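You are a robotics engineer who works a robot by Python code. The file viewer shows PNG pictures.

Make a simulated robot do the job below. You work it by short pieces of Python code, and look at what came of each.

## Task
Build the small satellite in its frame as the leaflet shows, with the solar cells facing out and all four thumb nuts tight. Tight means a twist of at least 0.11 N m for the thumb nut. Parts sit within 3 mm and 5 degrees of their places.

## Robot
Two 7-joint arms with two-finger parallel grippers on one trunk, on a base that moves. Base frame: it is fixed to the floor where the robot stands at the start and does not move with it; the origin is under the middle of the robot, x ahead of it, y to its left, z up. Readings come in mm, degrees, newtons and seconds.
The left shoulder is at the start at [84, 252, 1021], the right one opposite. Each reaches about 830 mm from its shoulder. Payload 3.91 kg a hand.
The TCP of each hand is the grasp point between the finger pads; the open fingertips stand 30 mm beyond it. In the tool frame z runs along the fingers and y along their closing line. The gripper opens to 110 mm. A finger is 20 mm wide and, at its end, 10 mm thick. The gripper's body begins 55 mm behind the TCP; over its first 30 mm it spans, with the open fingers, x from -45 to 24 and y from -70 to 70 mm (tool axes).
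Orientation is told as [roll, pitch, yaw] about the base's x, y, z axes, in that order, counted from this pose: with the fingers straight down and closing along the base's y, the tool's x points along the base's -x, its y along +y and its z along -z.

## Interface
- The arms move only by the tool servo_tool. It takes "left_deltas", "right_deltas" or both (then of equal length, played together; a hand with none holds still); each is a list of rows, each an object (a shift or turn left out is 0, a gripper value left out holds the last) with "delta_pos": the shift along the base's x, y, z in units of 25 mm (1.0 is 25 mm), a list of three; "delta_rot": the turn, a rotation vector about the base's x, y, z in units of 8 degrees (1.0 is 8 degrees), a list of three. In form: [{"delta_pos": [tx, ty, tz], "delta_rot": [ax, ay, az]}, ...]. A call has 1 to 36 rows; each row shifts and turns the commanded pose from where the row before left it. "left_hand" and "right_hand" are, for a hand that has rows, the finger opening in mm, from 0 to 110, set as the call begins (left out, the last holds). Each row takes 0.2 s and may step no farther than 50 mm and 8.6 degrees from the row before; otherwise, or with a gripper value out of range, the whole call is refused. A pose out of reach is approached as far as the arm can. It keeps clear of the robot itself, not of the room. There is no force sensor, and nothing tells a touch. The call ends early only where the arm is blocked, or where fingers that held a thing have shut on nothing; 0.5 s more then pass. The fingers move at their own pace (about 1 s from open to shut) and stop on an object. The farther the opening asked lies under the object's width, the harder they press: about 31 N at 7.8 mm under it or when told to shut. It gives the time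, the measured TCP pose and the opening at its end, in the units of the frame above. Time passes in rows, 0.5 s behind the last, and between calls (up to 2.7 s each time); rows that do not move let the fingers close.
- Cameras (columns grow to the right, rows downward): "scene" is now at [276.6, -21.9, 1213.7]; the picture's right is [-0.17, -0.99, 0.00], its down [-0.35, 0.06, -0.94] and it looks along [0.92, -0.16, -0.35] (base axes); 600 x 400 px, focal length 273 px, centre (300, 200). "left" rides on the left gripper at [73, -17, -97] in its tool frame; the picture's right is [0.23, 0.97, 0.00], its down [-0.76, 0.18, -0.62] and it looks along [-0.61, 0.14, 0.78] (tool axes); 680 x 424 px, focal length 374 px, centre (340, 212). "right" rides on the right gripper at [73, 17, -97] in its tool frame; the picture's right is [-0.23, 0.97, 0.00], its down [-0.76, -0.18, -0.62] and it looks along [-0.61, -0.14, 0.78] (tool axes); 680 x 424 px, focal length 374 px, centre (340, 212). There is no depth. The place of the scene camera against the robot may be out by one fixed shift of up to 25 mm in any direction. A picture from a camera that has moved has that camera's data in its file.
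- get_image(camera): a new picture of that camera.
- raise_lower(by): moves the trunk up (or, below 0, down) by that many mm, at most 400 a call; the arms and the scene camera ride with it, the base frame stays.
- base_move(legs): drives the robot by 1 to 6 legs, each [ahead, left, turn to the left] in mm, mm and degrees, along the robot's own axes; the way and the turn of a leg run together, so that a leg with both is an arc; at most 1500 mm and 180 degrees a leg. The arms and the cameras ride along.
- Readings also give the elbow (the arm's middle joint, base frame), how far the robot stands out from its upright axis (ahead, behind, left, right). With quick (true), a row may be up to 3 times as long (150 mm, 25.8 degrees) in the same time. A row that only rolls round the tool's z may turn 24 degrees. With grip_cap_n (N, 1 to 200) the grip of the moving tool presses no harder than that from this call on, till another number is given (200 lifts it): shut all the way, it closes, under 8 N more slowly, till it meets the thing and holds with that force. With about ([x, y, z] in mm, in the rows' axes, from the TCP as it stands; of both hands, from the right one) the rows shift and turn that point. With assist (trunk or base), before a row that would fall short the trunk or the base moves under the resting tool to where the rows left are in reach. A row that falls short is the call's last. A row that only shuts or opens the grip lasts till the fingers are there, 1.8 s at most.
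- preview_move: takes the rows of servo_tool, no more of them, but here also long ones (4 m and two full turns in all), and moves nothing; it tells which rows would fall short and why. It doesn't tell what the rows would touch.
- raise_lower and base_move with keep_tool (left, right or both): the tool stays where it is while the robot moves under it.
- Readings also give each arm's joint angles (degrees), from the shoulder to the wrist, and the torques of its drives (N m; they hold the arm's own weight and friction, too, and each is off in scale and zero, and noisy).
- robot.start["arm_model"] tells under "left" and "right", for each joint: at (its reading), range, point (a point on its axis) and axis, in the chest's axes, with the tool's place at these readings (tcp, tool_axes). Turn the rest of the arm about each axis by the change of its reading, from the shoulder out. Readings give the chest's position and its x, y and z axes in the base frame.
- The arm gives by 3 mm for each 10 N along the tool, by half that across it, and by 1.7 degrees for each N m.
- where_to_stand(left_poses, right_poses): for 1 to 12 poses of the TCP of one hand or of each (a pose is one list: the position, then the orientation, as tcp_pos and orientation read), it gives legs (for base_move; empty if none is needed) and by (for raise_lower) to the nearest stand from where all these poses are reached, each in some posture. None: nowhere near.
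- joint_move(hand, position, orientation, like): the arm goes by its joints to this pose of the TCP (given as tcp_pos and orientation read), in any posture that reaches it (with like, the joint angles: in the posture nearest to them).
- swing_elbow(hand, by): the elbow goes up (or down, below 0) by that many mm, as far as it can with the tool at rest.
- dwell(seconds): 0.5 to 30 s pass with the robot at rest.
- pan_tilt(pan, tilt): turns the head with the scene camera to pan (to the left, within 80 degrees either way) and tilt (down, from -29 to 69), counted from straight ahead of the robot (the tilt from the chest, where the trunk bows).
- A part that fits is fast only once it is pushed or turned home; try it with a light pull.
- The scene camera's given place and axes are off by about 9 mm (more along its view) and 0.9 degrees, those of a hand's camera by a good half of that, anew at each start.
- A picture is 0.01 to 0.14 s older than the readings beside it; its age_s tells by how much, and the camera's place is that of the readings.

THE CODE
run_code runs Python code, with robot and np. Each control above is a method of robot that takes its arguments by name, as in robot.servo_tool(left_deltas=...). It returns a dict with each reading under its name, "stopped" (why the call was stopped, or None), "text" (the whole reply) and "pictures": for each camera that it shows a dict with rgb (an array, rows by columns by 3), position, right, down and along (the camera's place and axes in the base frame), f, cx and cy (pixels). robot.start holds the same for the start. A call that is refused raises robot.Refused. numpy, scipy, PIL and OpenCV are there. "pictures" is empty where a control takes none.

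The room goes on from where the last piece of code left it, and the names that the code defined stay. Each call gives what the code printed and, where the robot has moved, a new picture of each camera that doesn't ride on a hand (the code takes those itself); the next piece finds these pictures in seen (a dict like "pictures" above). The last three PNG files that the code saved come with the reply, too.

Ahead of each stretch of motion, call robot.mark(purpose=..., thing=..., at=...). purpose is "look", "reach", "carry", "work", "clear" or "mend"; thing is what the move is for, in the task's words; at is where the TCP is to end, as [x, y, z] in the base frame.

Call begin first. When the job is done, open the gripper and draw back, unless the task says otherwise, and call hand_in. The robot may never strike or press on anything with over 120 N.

Request:
begin()

```text
The code runs in /workdir/runs/start0.
t: 0.0
left_tcp_pos: [426.2, 71.7, 1151.2]
left_orientation: [0.0, 0.0, -0.1]
left_width: 110.0
left_joint angles: [155.7, 19.5, -73.3, 88.3, -58.4, 115.2, -99.5]
left_joint torques: [16.19, -1.46, 7.14, -3.17, 0.14, -0.16, -0.01]
left_elbow: [358.0, 338.2, 1197.1]
right_tcp_pos: [346.3, -257.2, 1134.6]
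right_orientation: [-0.1, 0.0, 0.0]
right_width: 110.0
right_joint angles: [27.9, 134.5, 45.8, 113.6, 144.5, -96.4, 48.7]
right_joint torques: [7.66, 5.88, 4.64, -4.95, 0.04, 0.01, 0.0]
right_elbow: [134.2, -472.8, 1266.0]
trunk travel left (down, up): [-282.0, 233.0]
robot x, y, heading: [1.5, 0.7, 0.0]
stands out: [473.0, 318.0, 408.0, 554.0]
chest position: [66.6, 0.0, 1031.9]
chest axes: [[0.8234, 0.0, -0.5675], [0.0, 1.0, 0.0], [0.5675, 0.0, 0.8234]]
head pan, tilt: [-9.8, 20.7]
at 0 s; pictures: scene
```

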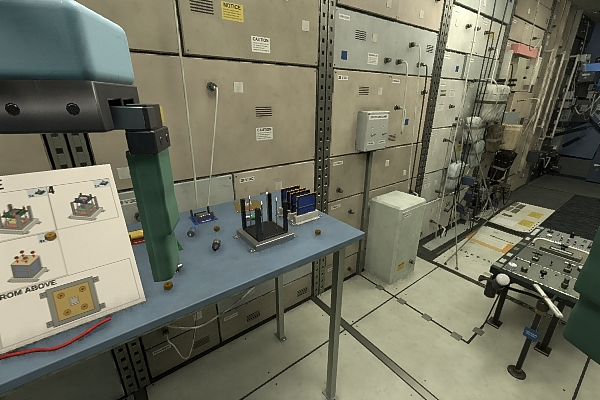

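```python
from PIL import Image
import json
def save(p,name,scale=1):
    im=Image.fromarray(np.asarray(p['rgb']).astype(np.uint8))
    if scale!=1: im=im.resize((int(im.width*scale),int(im.height*scale)),Image.LANCZOS)
    im.save(name)
print(robot.start.keys())
print(robot.start['text'])
print(robot.start['arm_model'])
P={}
for c in ['scene','left','right']:
    r=robot.get_image(camera=c)
    p=r['pictures'][c]; P[c]=p
    print(c,{k:v for k,v in p.items() if k!='rgb'})
    save(p,c+'.png',2)
```

```text
dict_keys(['stopped', 'text', 't', 'left_tcp_pos', 'left_orientation', 'left_width', 'left_joint angles', 'left_joint torques', 'left_elbow', 'right_tcp_pos', 'right_orientation', 'right_width', 'right_joint angles', 'right_joint torques', 'right_elbow', 'trunk travel left (down, up)', 'robot x, y, heading', 'stands out', 'chest position', 'chest axes', 'head pan, tilt', 'pictures', 'arm_model'])
t: 0.0
left_tcp_pos: [426.2, 71.7, 1151.2]
left_orientation: [0.0, 0.0, -0.1]
left_width: 110.0
left_joint angles: [155.7, 19.5, -73.3, 88.3, -58.4, 115.2, -99.5]
left_joint torques: [16.19, -1.46, 7.14, -3.17, 0.14, -0.16, -0.01]
left_elbow: [358.0, 338.2, 1197.1]
right_tcp_pos: [346.3, -257.2, 1134.6]
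right_orientation: [-0.1, 0.0, 0.0]
right_width: 110.0
right_joint angles: [27.9, 134.5, 45.8, 113.6, 144.5, -96.4, 48.7]
right_joint torques: [7.66, 5.88, 4.64, -4.95, 0.04, 0.01, 0.0]
right_elbow: [134.2, -472.8, 1266.0]
trunk travel left (down, up): [-282.0, 233.0]
robot x, y, heading: [1.5, 0.7, 0.0]
stands out: [473.0, 318.0, 408.0, 554.0]
chest position: [66.6, 0.0, 1031.9]
chest axes: [[0.8234, 0.0, -0.5675], [0.0, 1.0, 0.0], [0.5675, 0.0, 0.8234]]
head pan, tilt: [-9.8, 20.7]
{'left': {'at': [155.68, 19.51, -73.31, 88.32, -58.36, 115.16, -99.5], 'range': [[-66.0, 170.0], [-23.0, 147.0], [-147.0, 147.0], [2.0, 144.0], [-164.0, 164.0], [-115.0, 115.0], [-172.0, 172.0]], 'point': [[20.0, 182.0, 0.0], [20.0, 252.0, 0.0], [58.8, 285.4, 85.8], [145.3, 336.1, 298.1], [145.4, 259.2, 366.3], [120.7, 72.7, 457.1], [151.9, 72.7, 411.8]], 'axis': [[0.0, -1.0, 0.0], [-0.9112, 0.0, 0.4119], [-0.3882, -0.3341, -0.8589], [0.9124, -0.2706, -0.3072], [0.1184, 0.8927, -0.4349], [0.8122, 0.1649, 0.5596], [-0.5674, 0.0001, 0.8235]], 'slides': [False, False, False, False, False, False, False], 'tcp': [228.5, 72.6, 300.7], 'tool_axes': [[-0.8235, 0.0001, -0.5674], [0.0001, 1.0, -0.0001], [0.5674, -0.0001, -0.8235]]}, 'right': {'at': [27.86, 134.55, 45.83, 113.58, 144.5, -96.42, 48.68], 'range': [[-66.0, 170.0], [-23.0, 147.0], [-147.0, 147.0], [2.0, 144.0], [-164.0, 164.0], [-115.0, 115.0], [-172.0, 172.0]], 'point': [[20.0, -182.0, 0.0], [20.0, -252.0, 0.0], [-12.7, -323.2, 61.9], [-77.8, -474.1, 229.7], [-35.4, -414.3, 301.8], [64.2, -258.4, 398.8], [95.4, -258.4, 353.5]], 'axis': [[0.0, -1.0, 0.0], [-0.8841, 0.0, -0.4673], [-0.3278, -0.7127, 0.6202], [-0.8662, 0.4887, 0.1038], [0.4768, 0.7463, 0.4645], [0.6184, -0.6603, 0.4262], [0.5676, 0.0001, -0.8233]], 'slides': [False, False, False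, False, False, False, False], 'tcp': [172.0, -258.4, 242.4], 'tool_axes': [[-0.8233, 0.0001, -0.5676], [0.0, 1.0, 0.0001], [0.5676, 0.0001, -0.8233]]}}
scene {'position': array([ 276.6,  -21.9, 1213.7]), 'right': array([-0.1702, -0.9854,  0.    ]), 'down': array([-0.3485,  0.0602, -0.9354]), 'along': array([ 0.9217, -0.1592, -0.3536]), 'f': 273.0, 'cx': 300.0, 'cy': 200.0, 'age_s': 0.052}
left {'position': array([ 353.1,   55.1, 1248.5]), 'right': array([-0.2266,  0.974 , -0.    ]), 'down': array([0.7617, 0.1773, 0.6232]), 'along': array([ 0.6069,  0.1412, -0.7821]), 'f': 374.5, 'cx': 340.0, 'cy': 212.0, 'age_s': 0.045}
right {'position': array([ 272.3, -241.6, 1232.7]), 'right': array([ 0.228 ,  0.9736, -0.0011]), 'down': array([ 0.7618, -0.1777,  0.6229]), 'along': array([ 0.6063, -0.1428, -0.7823]), 'f': 374.5, 'cx': 340.0, 'cy': 212.0, 'age_s': 0.028}
at 0 s; pictures: scene.png, left.png, right.png
```

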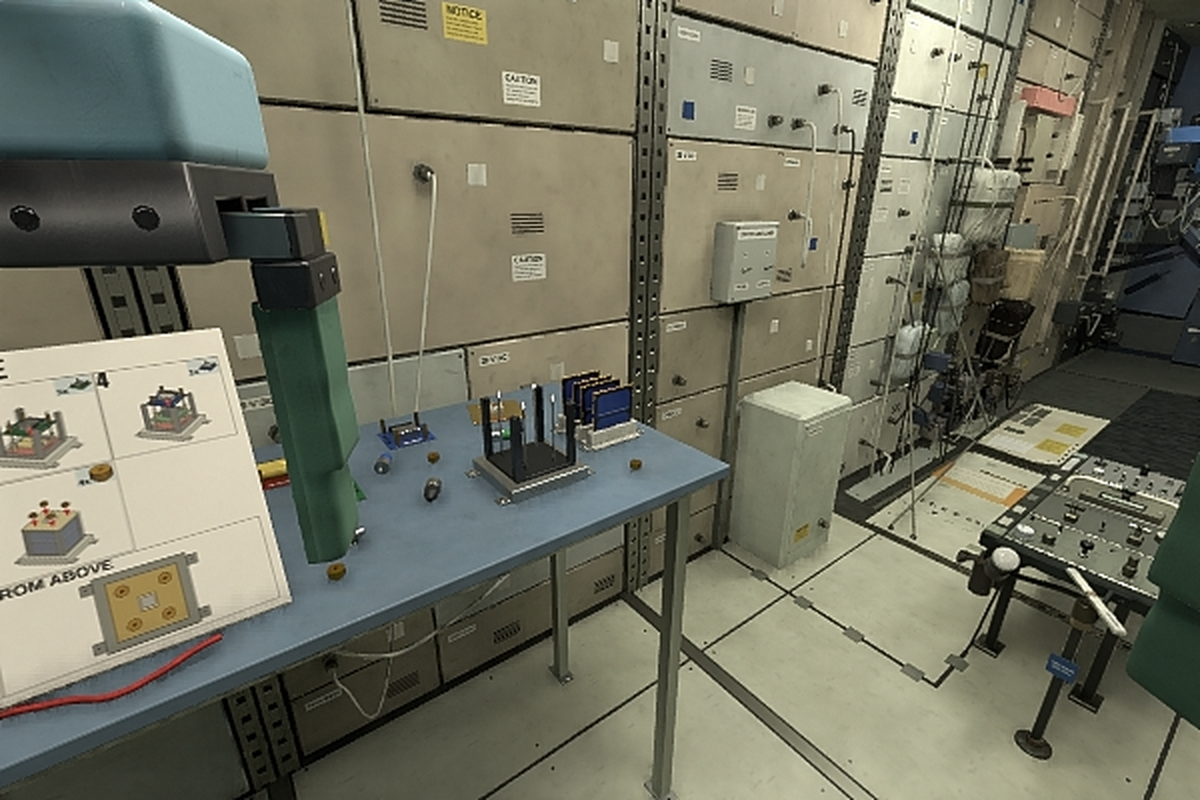

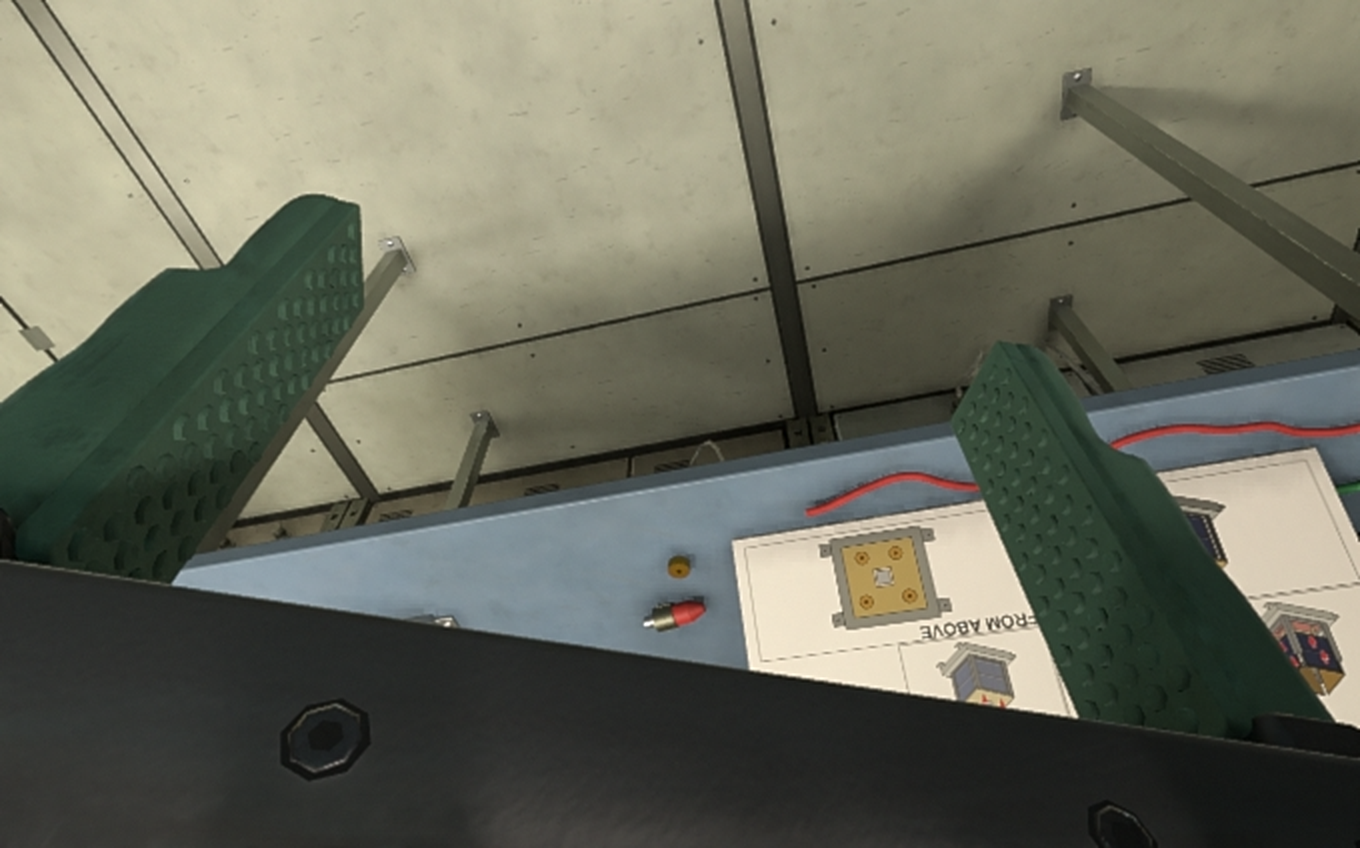

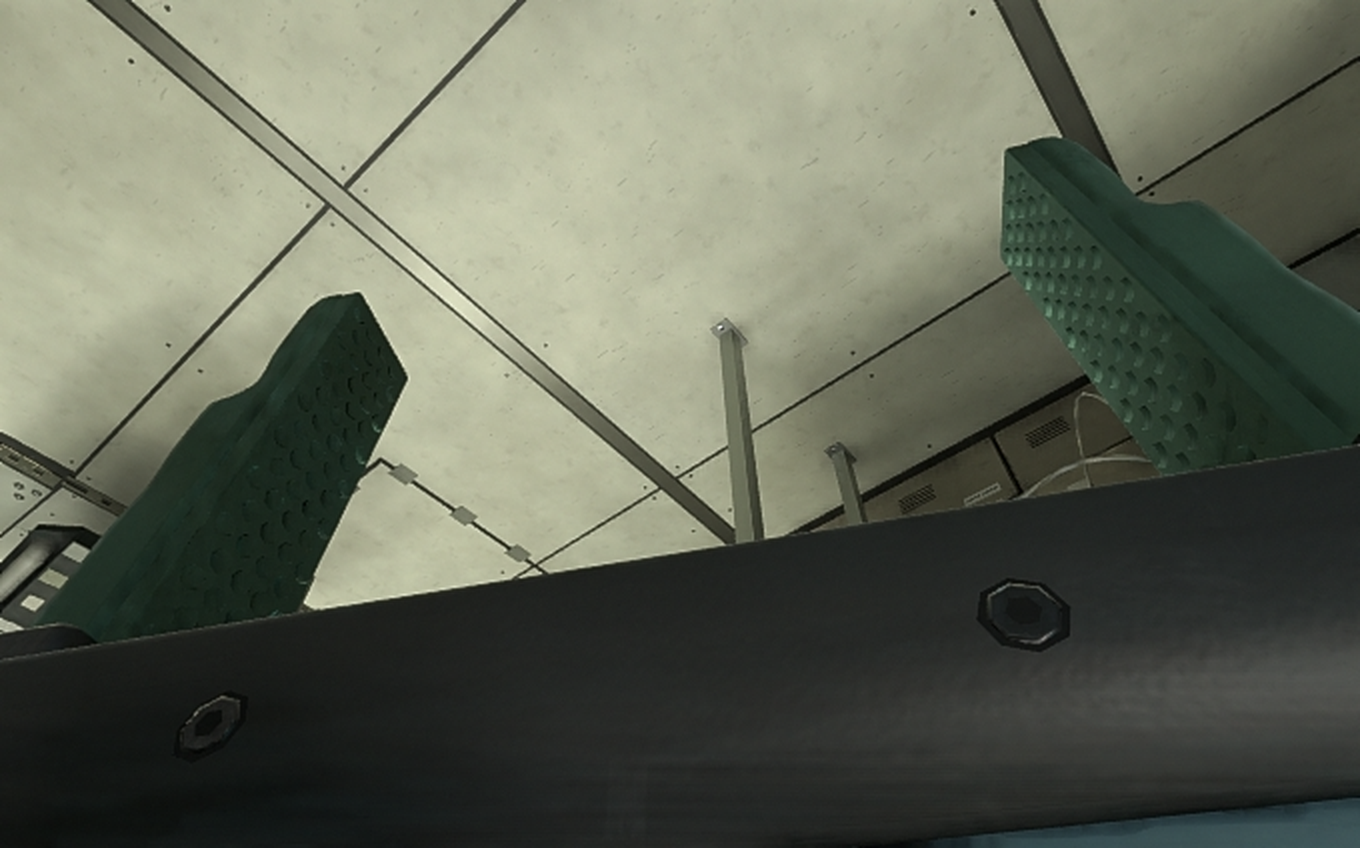

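```python
def ray(p,u,v):
    d=p['along']+p['right']*(u-p['cx'])/p['f']+p['down']*(v-p['cy'])/p['f']
    return np.array(p['position'],float), d/np.linalg.norm(d)
def onz(p,u,v,z):
    o,d=ray(p,u,v); return o+d*(z-o[2])/d[2]
def proj(p,X):
    X=np.asarray(X,float); d=X-p['position']
    zz=d@p['along']
    return np.stack([p['cx']+p['f']*(d@p['right'])/zz, p['cy']+p['f']*(d@p['down'])/zz],-1)
def tri(obs):
    A=np.zeros((3,3));b=np.zeros(3)
    for p,u,v in obs:
        o,d=ray(p,u,v); M=np.eye(3)-np.outer(d,d); A+=M;b+=M@o
    X=np.linalg.solve(A,b)
    return X,[np.round(proj(p,X)-[u,v],1) for p,u,v in obs]
np.set_printoptions(precision=1,suppress=True)
S,L=P['scene'],P['left']
print('nut',tri([(S,168,286),(L,339.5,283)]))
print('leaflet corner',tri([(S,145.5,300.5),(L,366,270)]))
print('wire end',tri([(S,110.5,318.5),(L,404,256)]))
print('leg foot',onz(L,198,127,0), onz(P['right'],364,165,0), onz(S,329,396,0))
for z in (820,850,880):
    print(z,'corner',onz(S,365,232,z),'edge',onz(S,0,385,z),'frame',onz(S,265,238,z),'back',onz(S,190,210,z))
```

```text
nut (array([792.4, 163.8, 849.6]), [array([ 3.3, -4.3]), array([ 4.5, -4.6])])
leaflet corner (array([764.7, 200.1, 840.2]), [array([ 3.7, -4.3]), array([ 4.5, -4.2])])
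wire end (array([731.4, 251.7, 832.2]), [array([ 3.9, -3.6]), array([ 4. , -3.1])])
leg foot [1056.  -307.7    0. ] [1024.8 -324.8   -0. ] [1050.2 -283.1    0. ]
820 corner [ 990.8 -350.6  820. ] edge [624.5 362.6 820. ] frame [1004.9  -41.8  820. ] back [1268.8  221.8  820. ]
850 corner [ 936.4 -325.6  850. ] edge [598.  333.3 850. ] frame [949.4 -40.3 850. ] back [1193.2  203.2  850. ]
880 corner [ 881.9 -300.5  880. ] edge [571.5 304.  880. ] frame [893.9 -38.8 880. ] back [1117.6  184.6  880. ]
at 0 s; pictures: none, as the robot has not moved
```

```python
robot.mark(purpose="look",thing="leaflet",at=[426,72,1151])
r=robot.pan_tilt(pan=30,tilt=28)
print(r['text'])
p=robot.get_image(camera='scene')['pictures']['scene']; S1=p
save(p,'scene.png',2.5)
```

```text
t: 1.5
left_tcp_pos: [426.2, 71.7, 1151.2]
left_orientation: [0.0, 0.0, -0.1]
left_width: 110.0
left_joint angles: [155.7, 19.5, -73.3, 88.3, -58.4, 115.2, -99.5]
left_joint torques: [16.34, -1.53, 7.1, -3.18, 0.14, -0.15, 0.0]
left_elbow: [358.0, 338.2, 1197.1]
right_tcp_pos: [346.3, -257.2, 1134.6]
right_orientation: [-0.1, 0.0, 0.0]
right_width: 110.0
right_joint angles: [27.9, 134.5, 45.8, 113.6, 144.5, -96.4, 48.7]
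right_joint torques: [7.6, 5.91, 4.52, -4.97, 0.03, 0.0, -0.01]
right_elbow: [134.2, -472.8, 1266.0]
trunk travel left (down, up): [-282.0, 233.0]
robot x, y, heading: [1.5, 0.7, 0.0]
stands out: [473.0, 318.0, 408.0, 554.0]
chest position: [66.6, 0.0, 1031.9]
chest axes: [[0.8234, 0.0, -0.5675], [0.0, 1.0, 0.0], [0.5675, 0.0, 0.8234]]
head pan, tilt: [30.1, 27.9]
at 1 s; pictures: scene, scene.png
```

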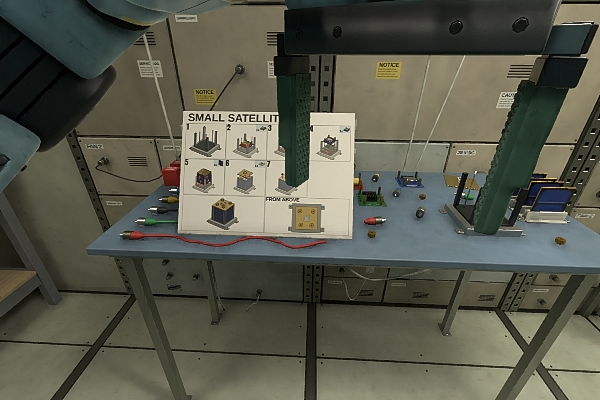

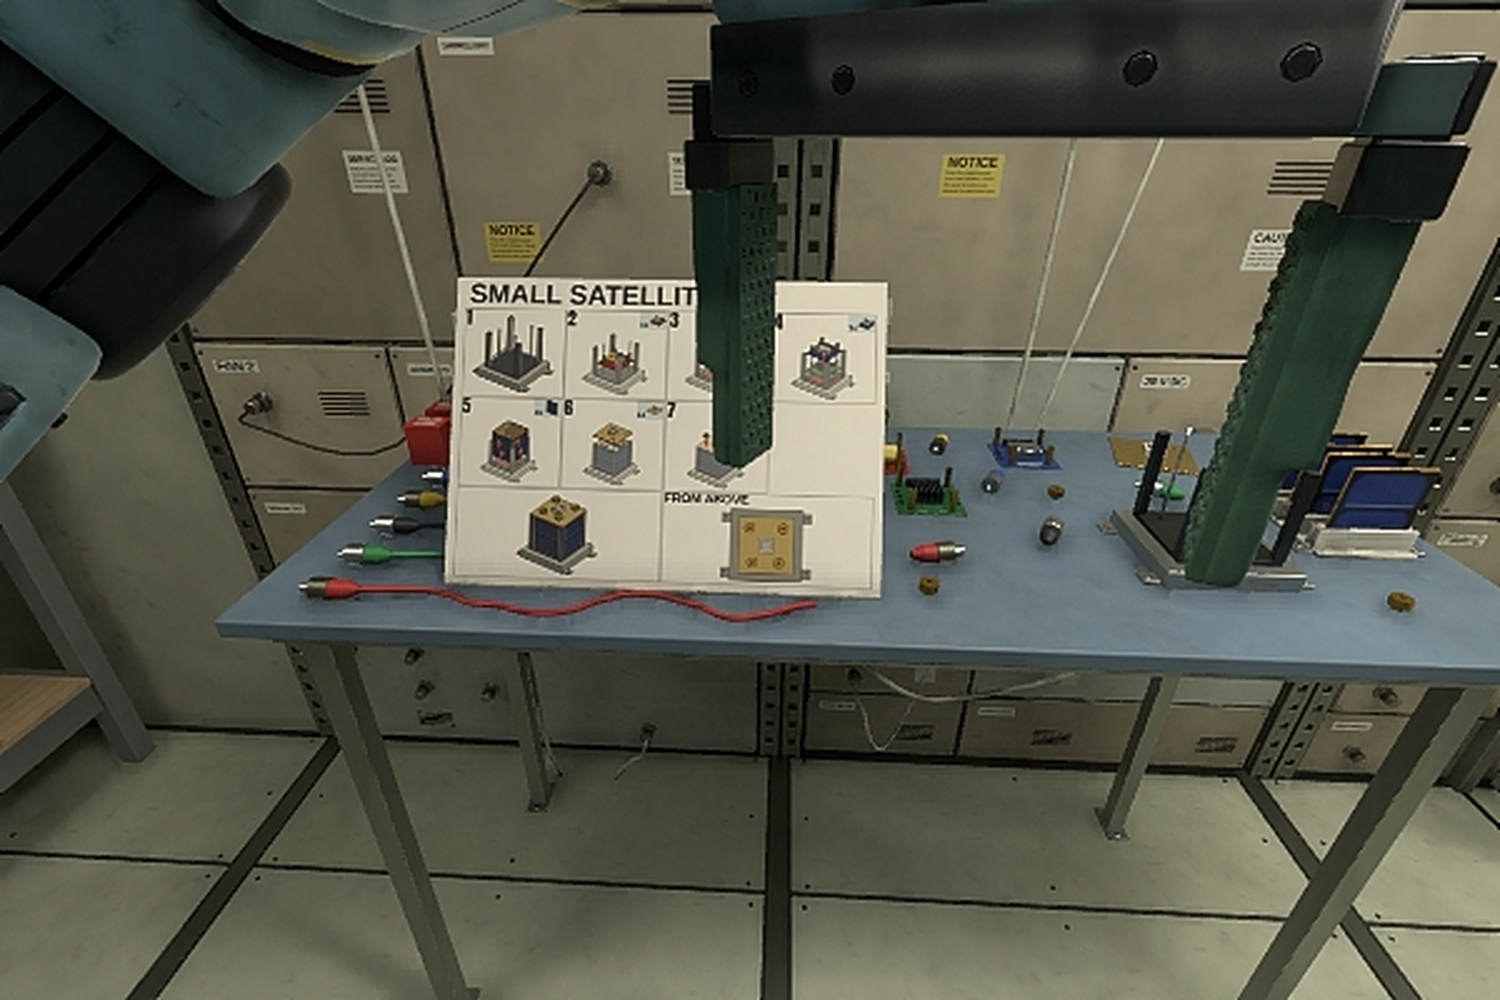

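```python
Z=840
pts={'frontL':(87,249),'frontR':(599,268),'nutA':(371.5,235),'nutB':(422,197),'nutC':(560.5,241),'green':(372,201),'blue':(410,185),'lid':(462,183),'rack':(546,220),'frameFL':(460,232),'leafR':(352,239),'leafL':(178,233),'back':(380,172)}
for k,(u,v) in pts.items(): print(k,onz(S1,u,v,Z))
print(tri([(S1,371.5,234),(L,339.5,283)]))
print(tri([(S1,352,239),(L,366,270)]))
print(tri([(S1,178,233),(L,657.5,224)]))
print(tri([(S1,326,242),(L,404,256)]))
a=onz(S1,87,249,Z);b=onz(S1,599,268,Z);print(np.degrees(np.arctan2(*(a-b)[[1,0]]))-90)
def crop(p,box,name,scale=4):
    im=Image.fromarray(np.asarray(p['rgb']).astype(np.uint8)).crop(box)
    im.resize((int(im.width*scale),int(im.height*scale)),Image.BICUBIC).save(name)
def avg(cam,n=6):
    ps=[robot.get_image(camera=cam)['pictures'][cam] for i in range(n)]
    p=dict(ps[-1]); p['rgb']=np.mean([q['rgb'].astype(float) for q in ps],0); return p
S1=avg('scene')
crop(S1,(170,100,370,250),'a.png',7)
crop(S1,(340,150,600,280),'b.png',6)
```

```text
frontL [429.8 676.9 840. ]
frontR [ 888.5 -230.4  840. ]
nutA [777.4 177.1 840. ]
nutB [1033.3  108.4  840. ]
nutC [ 962.  -186.5  840. ]
green [937.8 224.9 840. ]
blue [1101.5  153.9  840. ]
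lid [1200.   14.  840.]
rack [1054.9 -175.3  840. ]
frameFL [890.7   5.1 840. ]
leafR [741.  209.8 840. ]
leafL [564.  561.2 840. ]
back [1161.6  264.8  840. ]
(array([921.9, 197.9, 744.7]), [array([4. , 0.9]), array([5.5, 0.3])])
(array([884.2, 242.8, 734.2]), [array([3.6, 1. ]), array([5.1, 0.5])])
(array([637.5, 682.8, 754.7]), [array([-0.5, -0.4]), array([-1.1, -0.3])])
(array([821.4, 297.7, 743.6]), [array([2.8, 1.1]), array([4.3, 0.7])])
26.823782737985937
at 1 s; pictures: a.png, b.png
```

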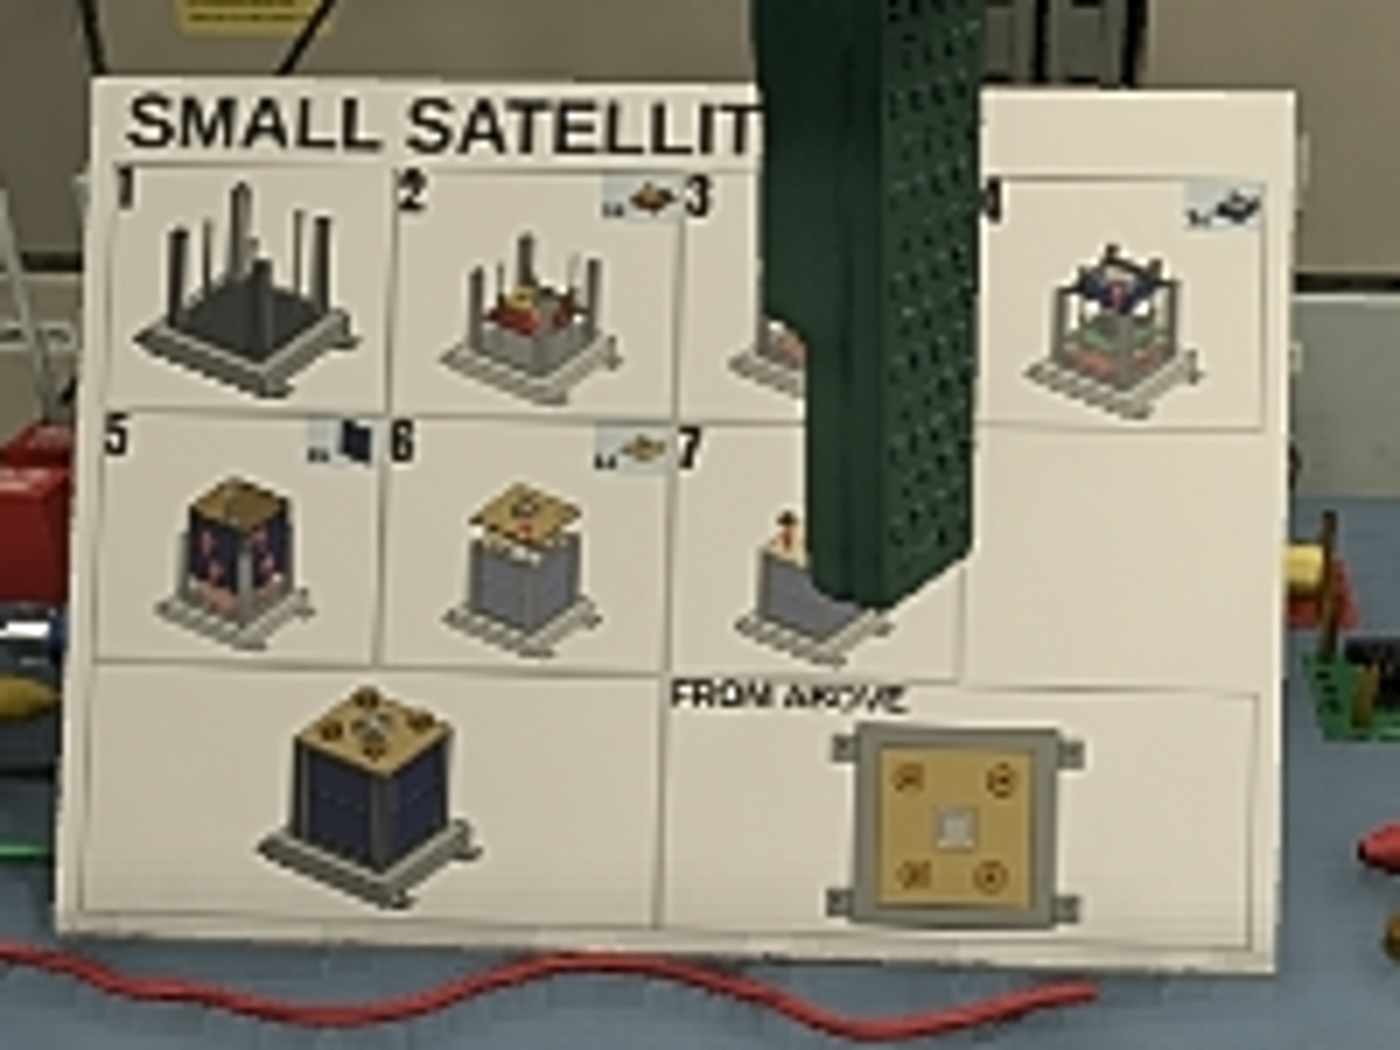

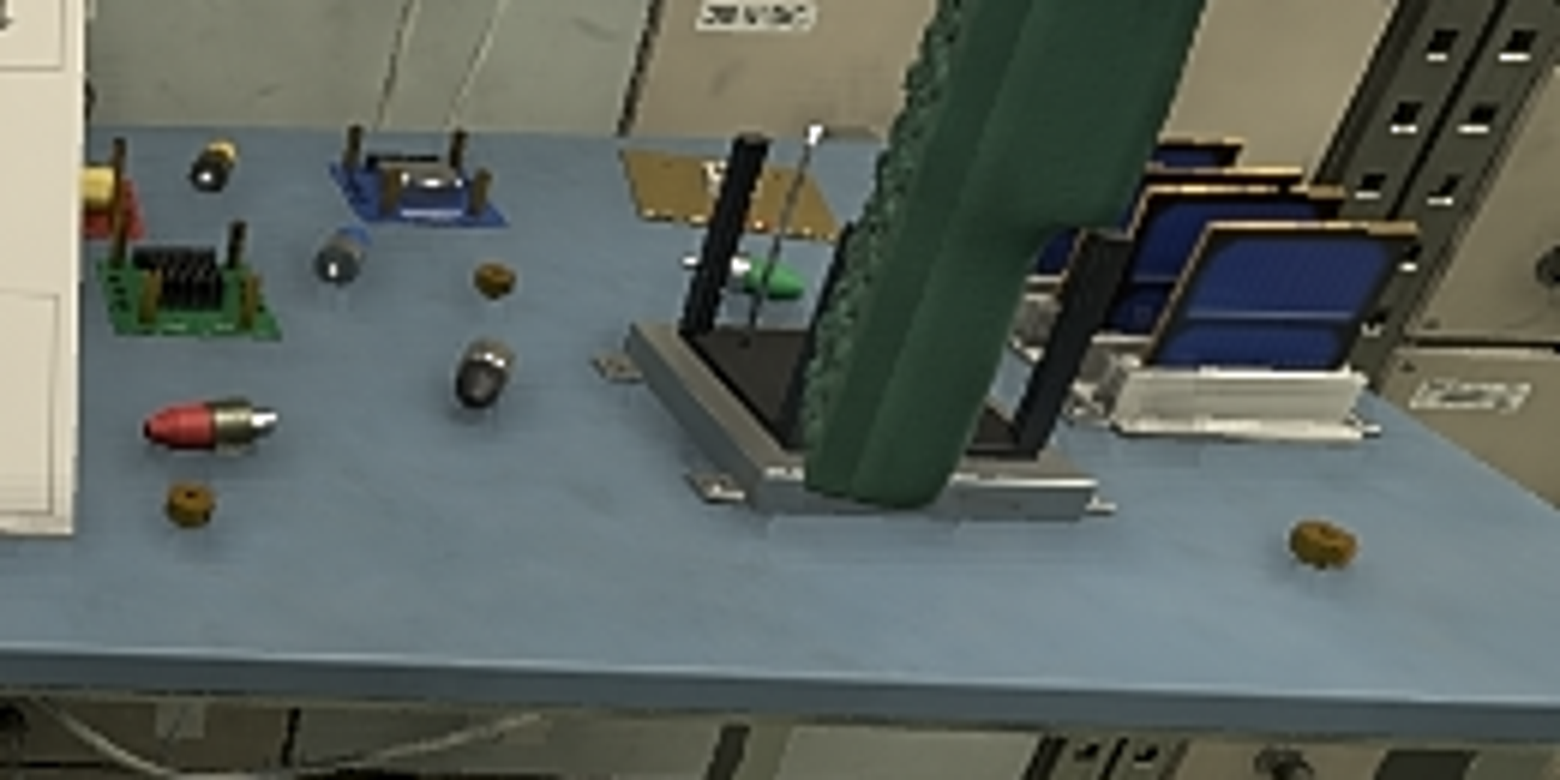

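```python
from scipy.spatial.transform import Rotation as Rot
def Rz(a): return Rot.from_euler('z',a,degrees=True).as_matrix()
TH=27
for Z in (800,):
  for k,(u,v) in pts.items(): print(k,Rz(-TH)@onz(S1,u,v,Z))
  for k,(u,v) in {'corner':(365,232),'nutA':(168,287),'nutC':(317.5,233),'nutB':(216.5,229),'frameFL':(256,251),'frameFR':(294,238),'frameBL':(237,233),'rack':(307,222)}.items(): print('S',k,Rz(-TH)@onz(S,u,v,Z))
  print('L nutA',Rz(-TH)@onz(L,339.5,283,Z))
for nm,p,u,v in [('FR',L,198,127),('FR',P['right'],364,165),('FR',S,329,396),('BR',L,241,211),('BR',P['right'],420,227),('BR',S,281,338),('FL',L,538,47),('BL',L,530,156),('BR',S1,446,332),('BL',S1,216,322)]:
    print(nm,Rz(-TH)@onz(p,u,v,0))
crop(S,(150,170,380,300),'a.png',6)
```

```text
frontL [738.5 460.5 800. ]
frontR [ 735.  -669.8  800. ]
nutA [ 830.7 -210.1  800. ]
nutB [1049.4 -407.3  800. ]
nutC [ 830.  -663.4  800. ]
green [1013.6 -243.7  800. ]
blue [1139.9 -396.6  800. ]
lid [1166.9 -584.9  800. ]
rack [ 927.7 -699.2  800. ]
frameFL [ 856.1 -437.7  800. ]
leafR [ 811.  -159.4  800. ]
leafL [813.1 278.2 800. ]
back [1255.5 -317.1  800. ]
S corner [ 748.4 -793.5  800. ]
S nutA [ 838.5 -212.1  800. ]
S nutC [ 836.1 -664.6  800. ]
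S nutB [1060.4 -412.6  800. ]
S frameFL [ 857.1 -451.8  800. ]
S frameFR [ 854.5 -583.9  800. ]
S frameBL [ 992.7 -455.3  800. ]
S rack [ 922.  -688.8  800. ]
L nutA [ 845.2 -237.3  800. ]
FR [ 801.2 -753.5    0. ]
FR [ 765.6 -754.7   -0. ]
FR [ 807.2 -729.     0. ]
BR [1198.7 -757.7    0. ]
BR [1169.7 -761.1    0. ]
BR [1187.4 -728.8    0. ]
FL [809.2 416.1   0. ]
BL [1214.3  417.8    0. ]
BR [1174.9 -728.6    0. ]
BL [1170.2  415.3    0. ]
at 1 s; pictures: a.png
```

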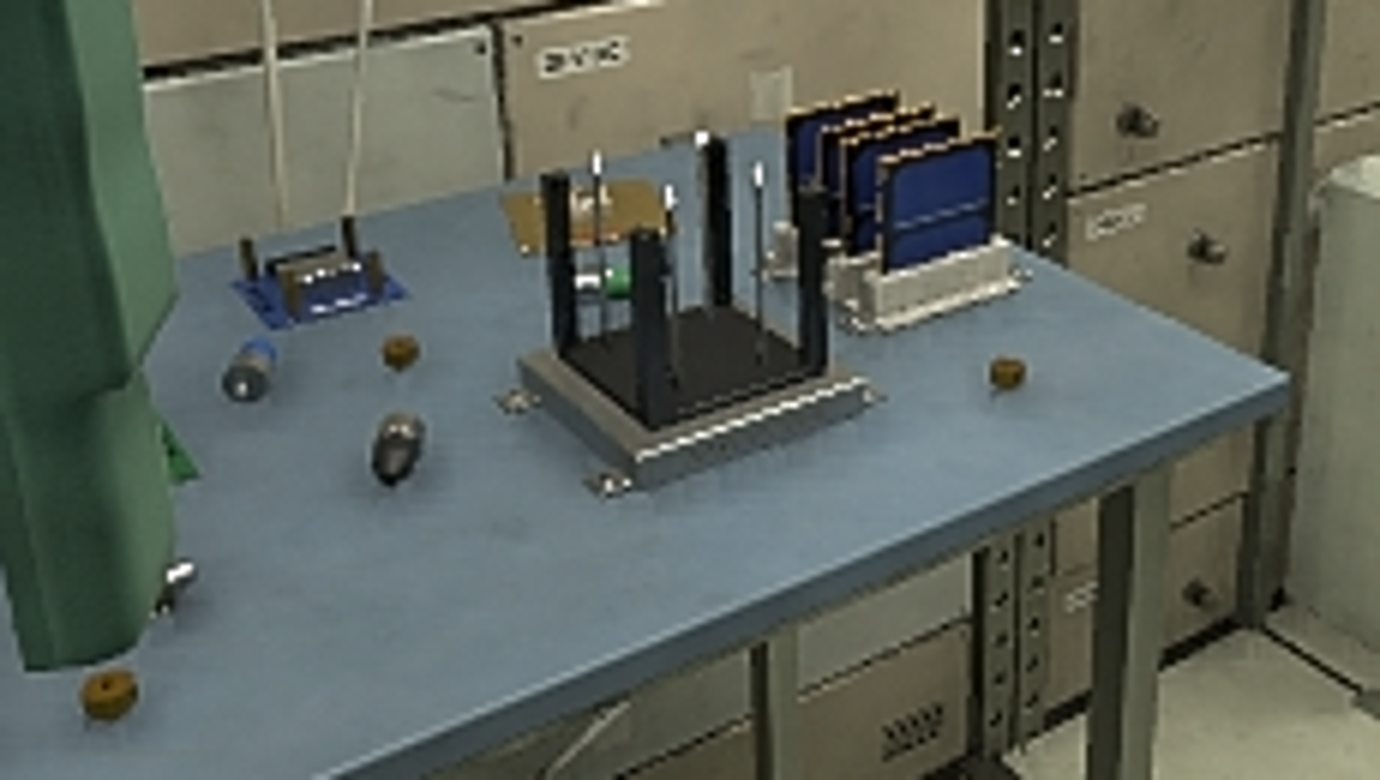

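```python
T=Rz(27)
o,d=ray(S1,183,111); o=T.T@o; d=T.T@d; print('leaflet top',o+d*(278-o[1])/d[1])
print('console',T.T@onz(S,517,372,0),T.T@onz(S,494,324,0))
def W(x,y,z,yaw=0): return list(map(float,T@np.array([x,y,z])))+[0,0,27.+yaw]
red,green,blue,lid=(1130,-200),(1013,-244),(1140,-397),(1167,-585)
fr=(925,-518)
allp=[W(*red,835),W(*green,835),W(*blue,835),W(*lid,835),W(*fr,860),W(*fr,1050),W(1060,-690,900),W(835,-211,835),W(833,-664,835),W(*fr,1050,90)]
print(robot.where_to_stand(right_poses=allp))
print(robot.where_to_stand(left_poses=allp))
print(robot.where_to_stand(left_poses=[allp[i] for i in (0,1,2,4,5,7)],right_poses=[allp[i] for i in (3,4,5,6,8,9)]))
```

```text
leaflet top [ 968.2  278.  1071.5]
console [  358.  -1513.7     0. ] [  540.  -1755.7     0. ]
{'stopped': None, 'text': 'legs: [[600.0, 75.0, 0.0], [0.0, 0.0, 30.0]]\nby: 0.0', 'legs': [[600.0, 75.0, 0.0], [0.0, 0.0, 30.0]], 'by': 0.0, 'pictures': {}}
{'stopped': None, 'text': 'legs: [[675.0, -300.0, 0.0]]\nby: -100.0', 'legs': [[675.0, -300.0, 0.0]], 'by': -100.0, 'pictures': {}}
{'stopped': None, 'text': 'legs: [[750.0, -75.0, 0.0], [0.0, 0.0, 30.0]]\nby: 200.0', 'legs': [[750.0, -75.0, 0.0], [0.0, 0.0, 30.0]], 'by': 200.0, 'pictures': {}}
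at 1 s; pictures: scene
```

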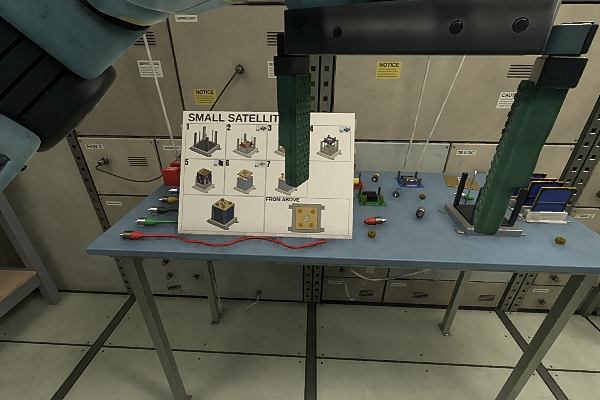

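```python
robot.mark(purpose="reach",thing="satellite parts on the table",at=[756,-61,1135])
r=robot.base_move(legs=[[327,-67,27]])
print(r['text'])
S2=avg('scene');L2=avg('left');R2=avg('right')
save(S2,'a.png',2.5)
Image.fromarray(L2['rgb'].astype(np.uint8)).rotate(180).resize((1700,1060),Image.LANCZOS).save('b.png')
Image.fromarray(R2['rgb'].astype(np.uint8)).rotate(180).resize((1360,848),Image.LANCZOS).save('c.png')
```

```text
t: 4.0
left_tcp_pos: [679.2, 269.8, 1151.2]
left_orientation: [0.0, 0.0, 26.9]
left_width: 110.0
left_joint angles: [155.7, 19.5, -73.3, 88.3, -58.4, 115.2, -99.5]
left_joint torques: [16.21, -1.56, 7.2, -3.17, 0.14, -0.14, -0.02]
left_elbow: [493.3, 470.9, 1198.4]
right_tcp_pos: [758.4, -62.0, 1134.0]
right_orientation: [0.1, 0.0, 26.9]
right_width: 110.0
right_joint angles: [27.9, 134.5, 45.8, 113.6, 144.5, -96.4, 48.7]
right_joint torques: [7.64, 5.67, 4.56, -4.97, 0.05, -0.03, 0.0]
right_elbow: [667.6, -351.4, 1265.1]
trunk travel left (down, up): [-282.0, 233.0]
robot x, y, heading: [332.8, 7.9, 27.0]
stands out: [473.0, 318.0, 408.0, 554.0]
chest position: [392.2, 40.7, 1033.0]
chest axes: [[0.7333, 0.3741, -0.5677], [-0.4545, 0.8907, -0.0001], [0.5057, 0.2581, 0.8232]]
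head pan, tilt: [30.1, 27.9]
at 4 s; pictures: scene, a.png, b.png, c.png
```

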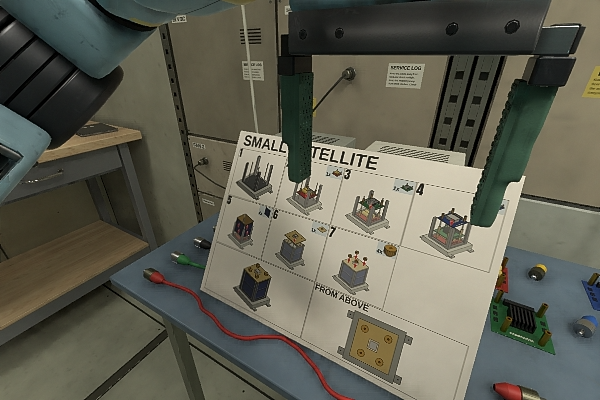

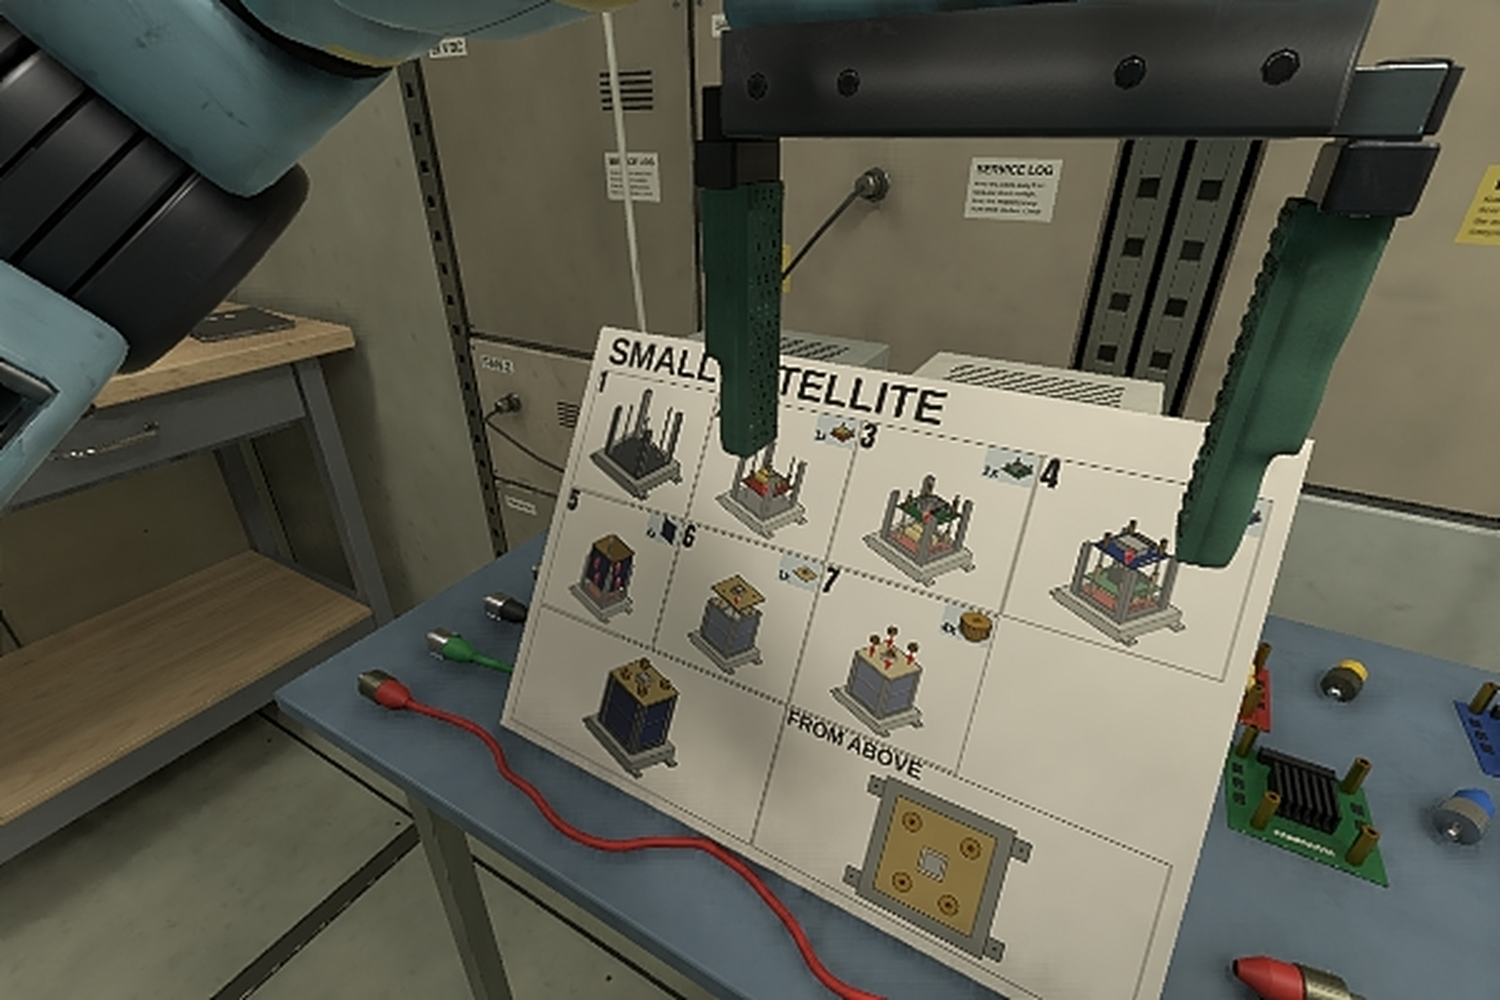

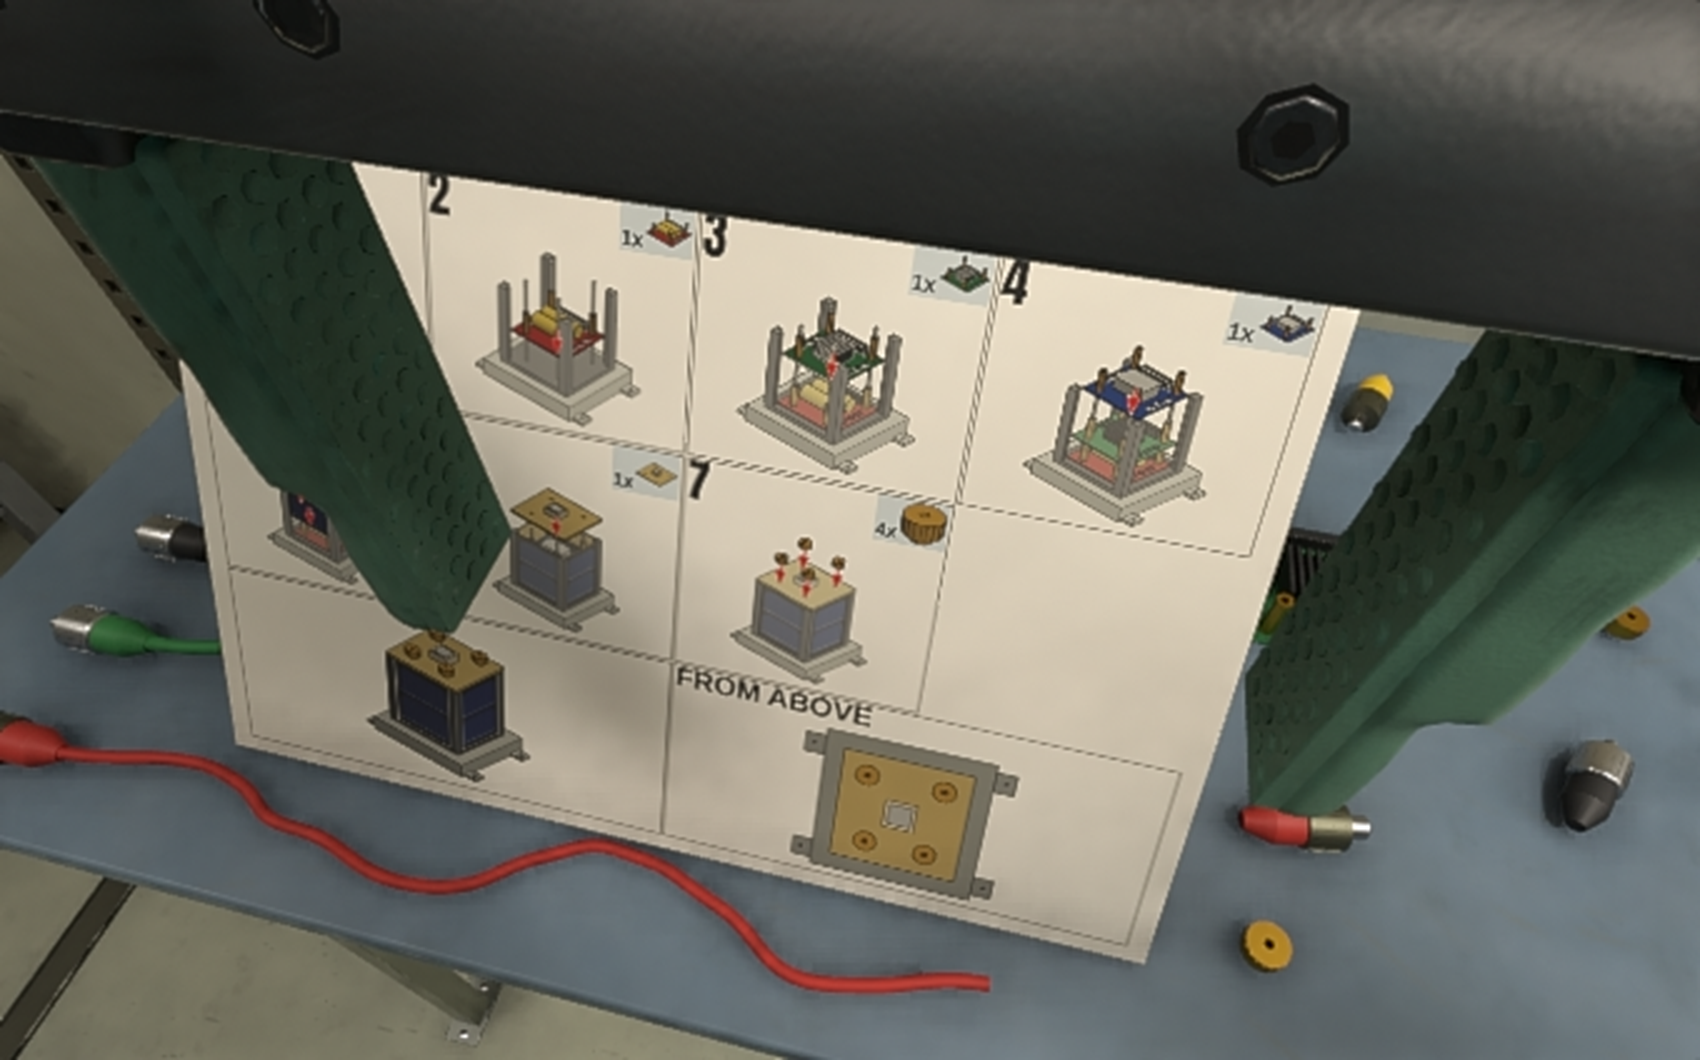

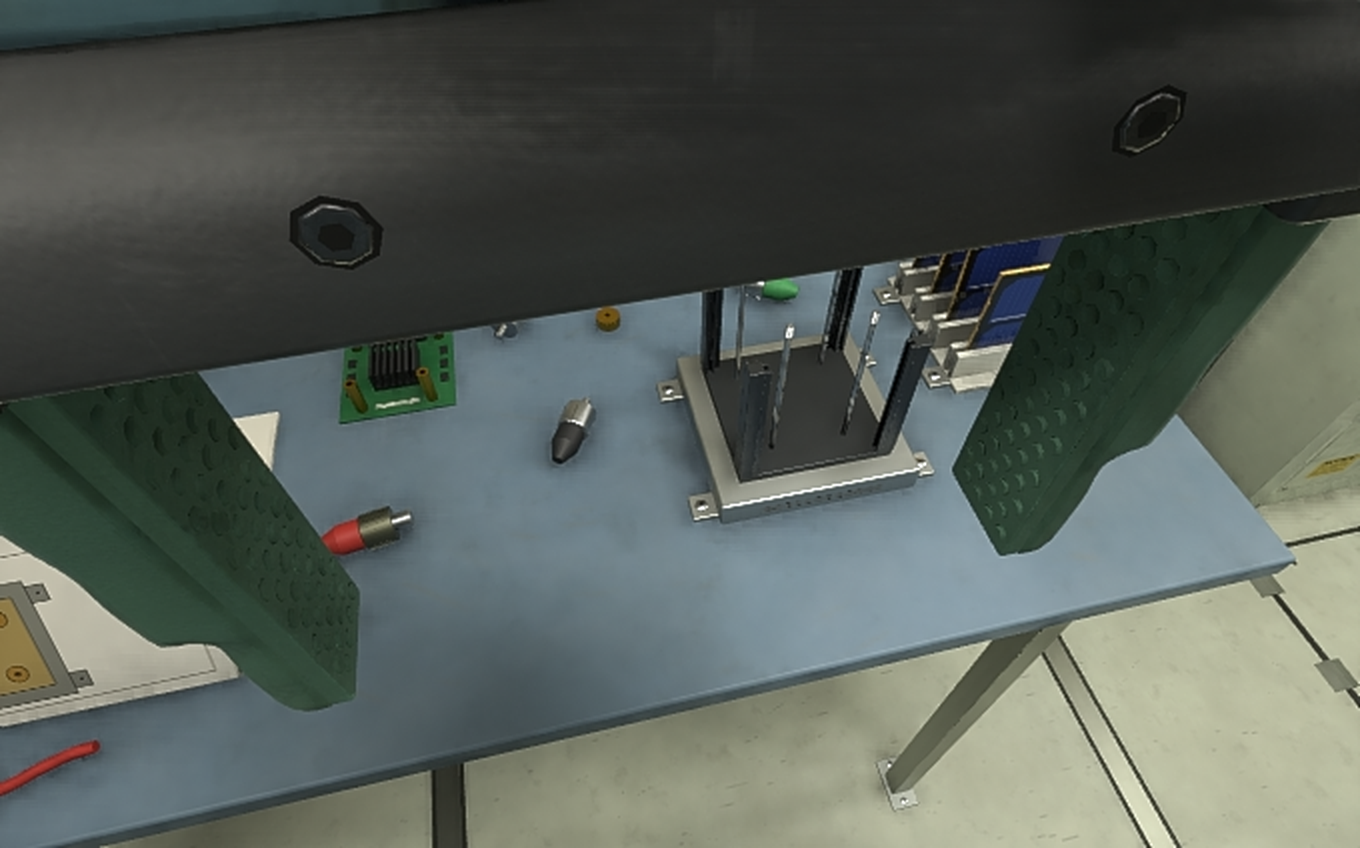

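```python
def toT(p):
    q=dict(p)
    for k in ('position','right','down','along'): q[k]=T.T@np.array(p[k],float)
    return q
s0,s1,s2,l0,l2,r2=[toT(x) for x in (S,S1,S2,L,L2,R2)]
def l2p(x,y): return (l2,680-x/2.5,424-y/2.5)
def r2p(x,y): return (r2,680-x/2,424-y/2)
print('nutA',tri([(s0,168,286),(s1,371.5,234),(l0,339.5,283),l2p(1267,946)]))
print('leaf BR',tri([l2p(1146,962),r2p(240,677),(s1,352,239),(l0,366,270)]))
print('wire',tri([l2p(989,984),r2p(100,745),(s1,326,242),(l0,404,256)]))
print('nutB',tri([l2p(1628,620),r2p(608,319),(s1,422,197),(s0,216.5,229)]))
print('leaf TL',tri([(s2,602/2.5,327/2.5),(s1,183,111)]))
print('leaf TR',tri([(s2,1314/2.5,439/2.5),(s1,355,113.5),(s0,110,164)]),tri([(s2,1314/2.5,439/2.5),r2p(279,412)]))
print('leaf BL',tri([(s2,501/2.5,722/2.5),(s1,178,233),l2p(237,744)]))
print('green FR',tri([(s2,1387/2.5,884/2.5),r2p(456,404),(s1,340+281/6,150+338/6)]))
print('corner',tri([(s0,365,232.5),r2p(1296,562)]))
print('rod FL',tri([(s0,150+668/6,170+188/6),r2p(790,325)]))
print('rod FR',tri([(s0,150+757/6,170+165/6),r2p(876,312)]))
print(onz(*r2p(279,412),800))
crop(L2,(190,180,510,350),'a.png',5); Image.open('a.png').rotate(180).save('a.png')
crop(L2,(260,50,380,150),'b.png',8); Image.open('b.png').rotate(180).save('b.png')
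crop(R2,(140,150,370,310),'c.png',6); Image.open('c.png').rotate(180).save('c.png')
```

```text
nutA (array([ 796.6, -215.9,  834.9]), [array([ 3.7, -2.8]), array([ 7. , -2.8]), array([ 5.4, -4.8]), array([15.1,  2.3])])
leaf BR (array([ 782.1, -173.9,  825.1]), [array([10.4,  1.5]), array([5.6, 6.7]), array([ 8.7, -1.2]), array([ 2. , -6.4])])
wire (array([ 757.8, -110.8,  831. ]), [array([9.5, 2.2]), array([6.3, 6.7]), array([ 8.1, -0.9]), array([ 1.2, -7. ])])
nutB (array([1018. , -412.2,  819.7]), [array([17.5,  1.3]), array([8.9, 1.4]), array([ 6.5, -1. ]), array([ 4.1, -0.7])])
leaf TL (array([ 931.3,  260.3, 1077.9]), [array([-0. , -0.1]), array([0. , 0.1])])
leaf TR (array([ 959. , -161.4, 1072.1]), [array([ 1.2, -1.9]), array([ 0.8, -0.4]), array([-0.9,  1.6])]) (array([ 845.4, -201.8, 1038.8]), [array([60.6, 85.5]), array([105.5,  63.5])])
leaf BL (array([784.7, 260.1, 819.5]), [array([1.3, 0.3]), array([0.3, 0.3]), array([3.1, 0.2])])
green FR (array([ 987.9, -290.7,  787.5]), [array([ 0.8, -0.6]), array([4.9, 3.6]), array([1.9, 2.7])])
corner (array([ 700.5, -755.2,  841.3]), [array([ 5. , -3.3]), array([19.8, -0.9])])
rod FL (array([ 867.8, -500. ,  937.2]), [array([5.3, 0.3]), array([12.6,  3.8])])
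rod FR (array([ 859. , -545.1,  943.6]), [array([ 5.6, -0.4]), array([14.4,  2.5])])
[ 989.5 -171.1  800. ]
at 4 s; pictures: a.png, b.png, c.png
```

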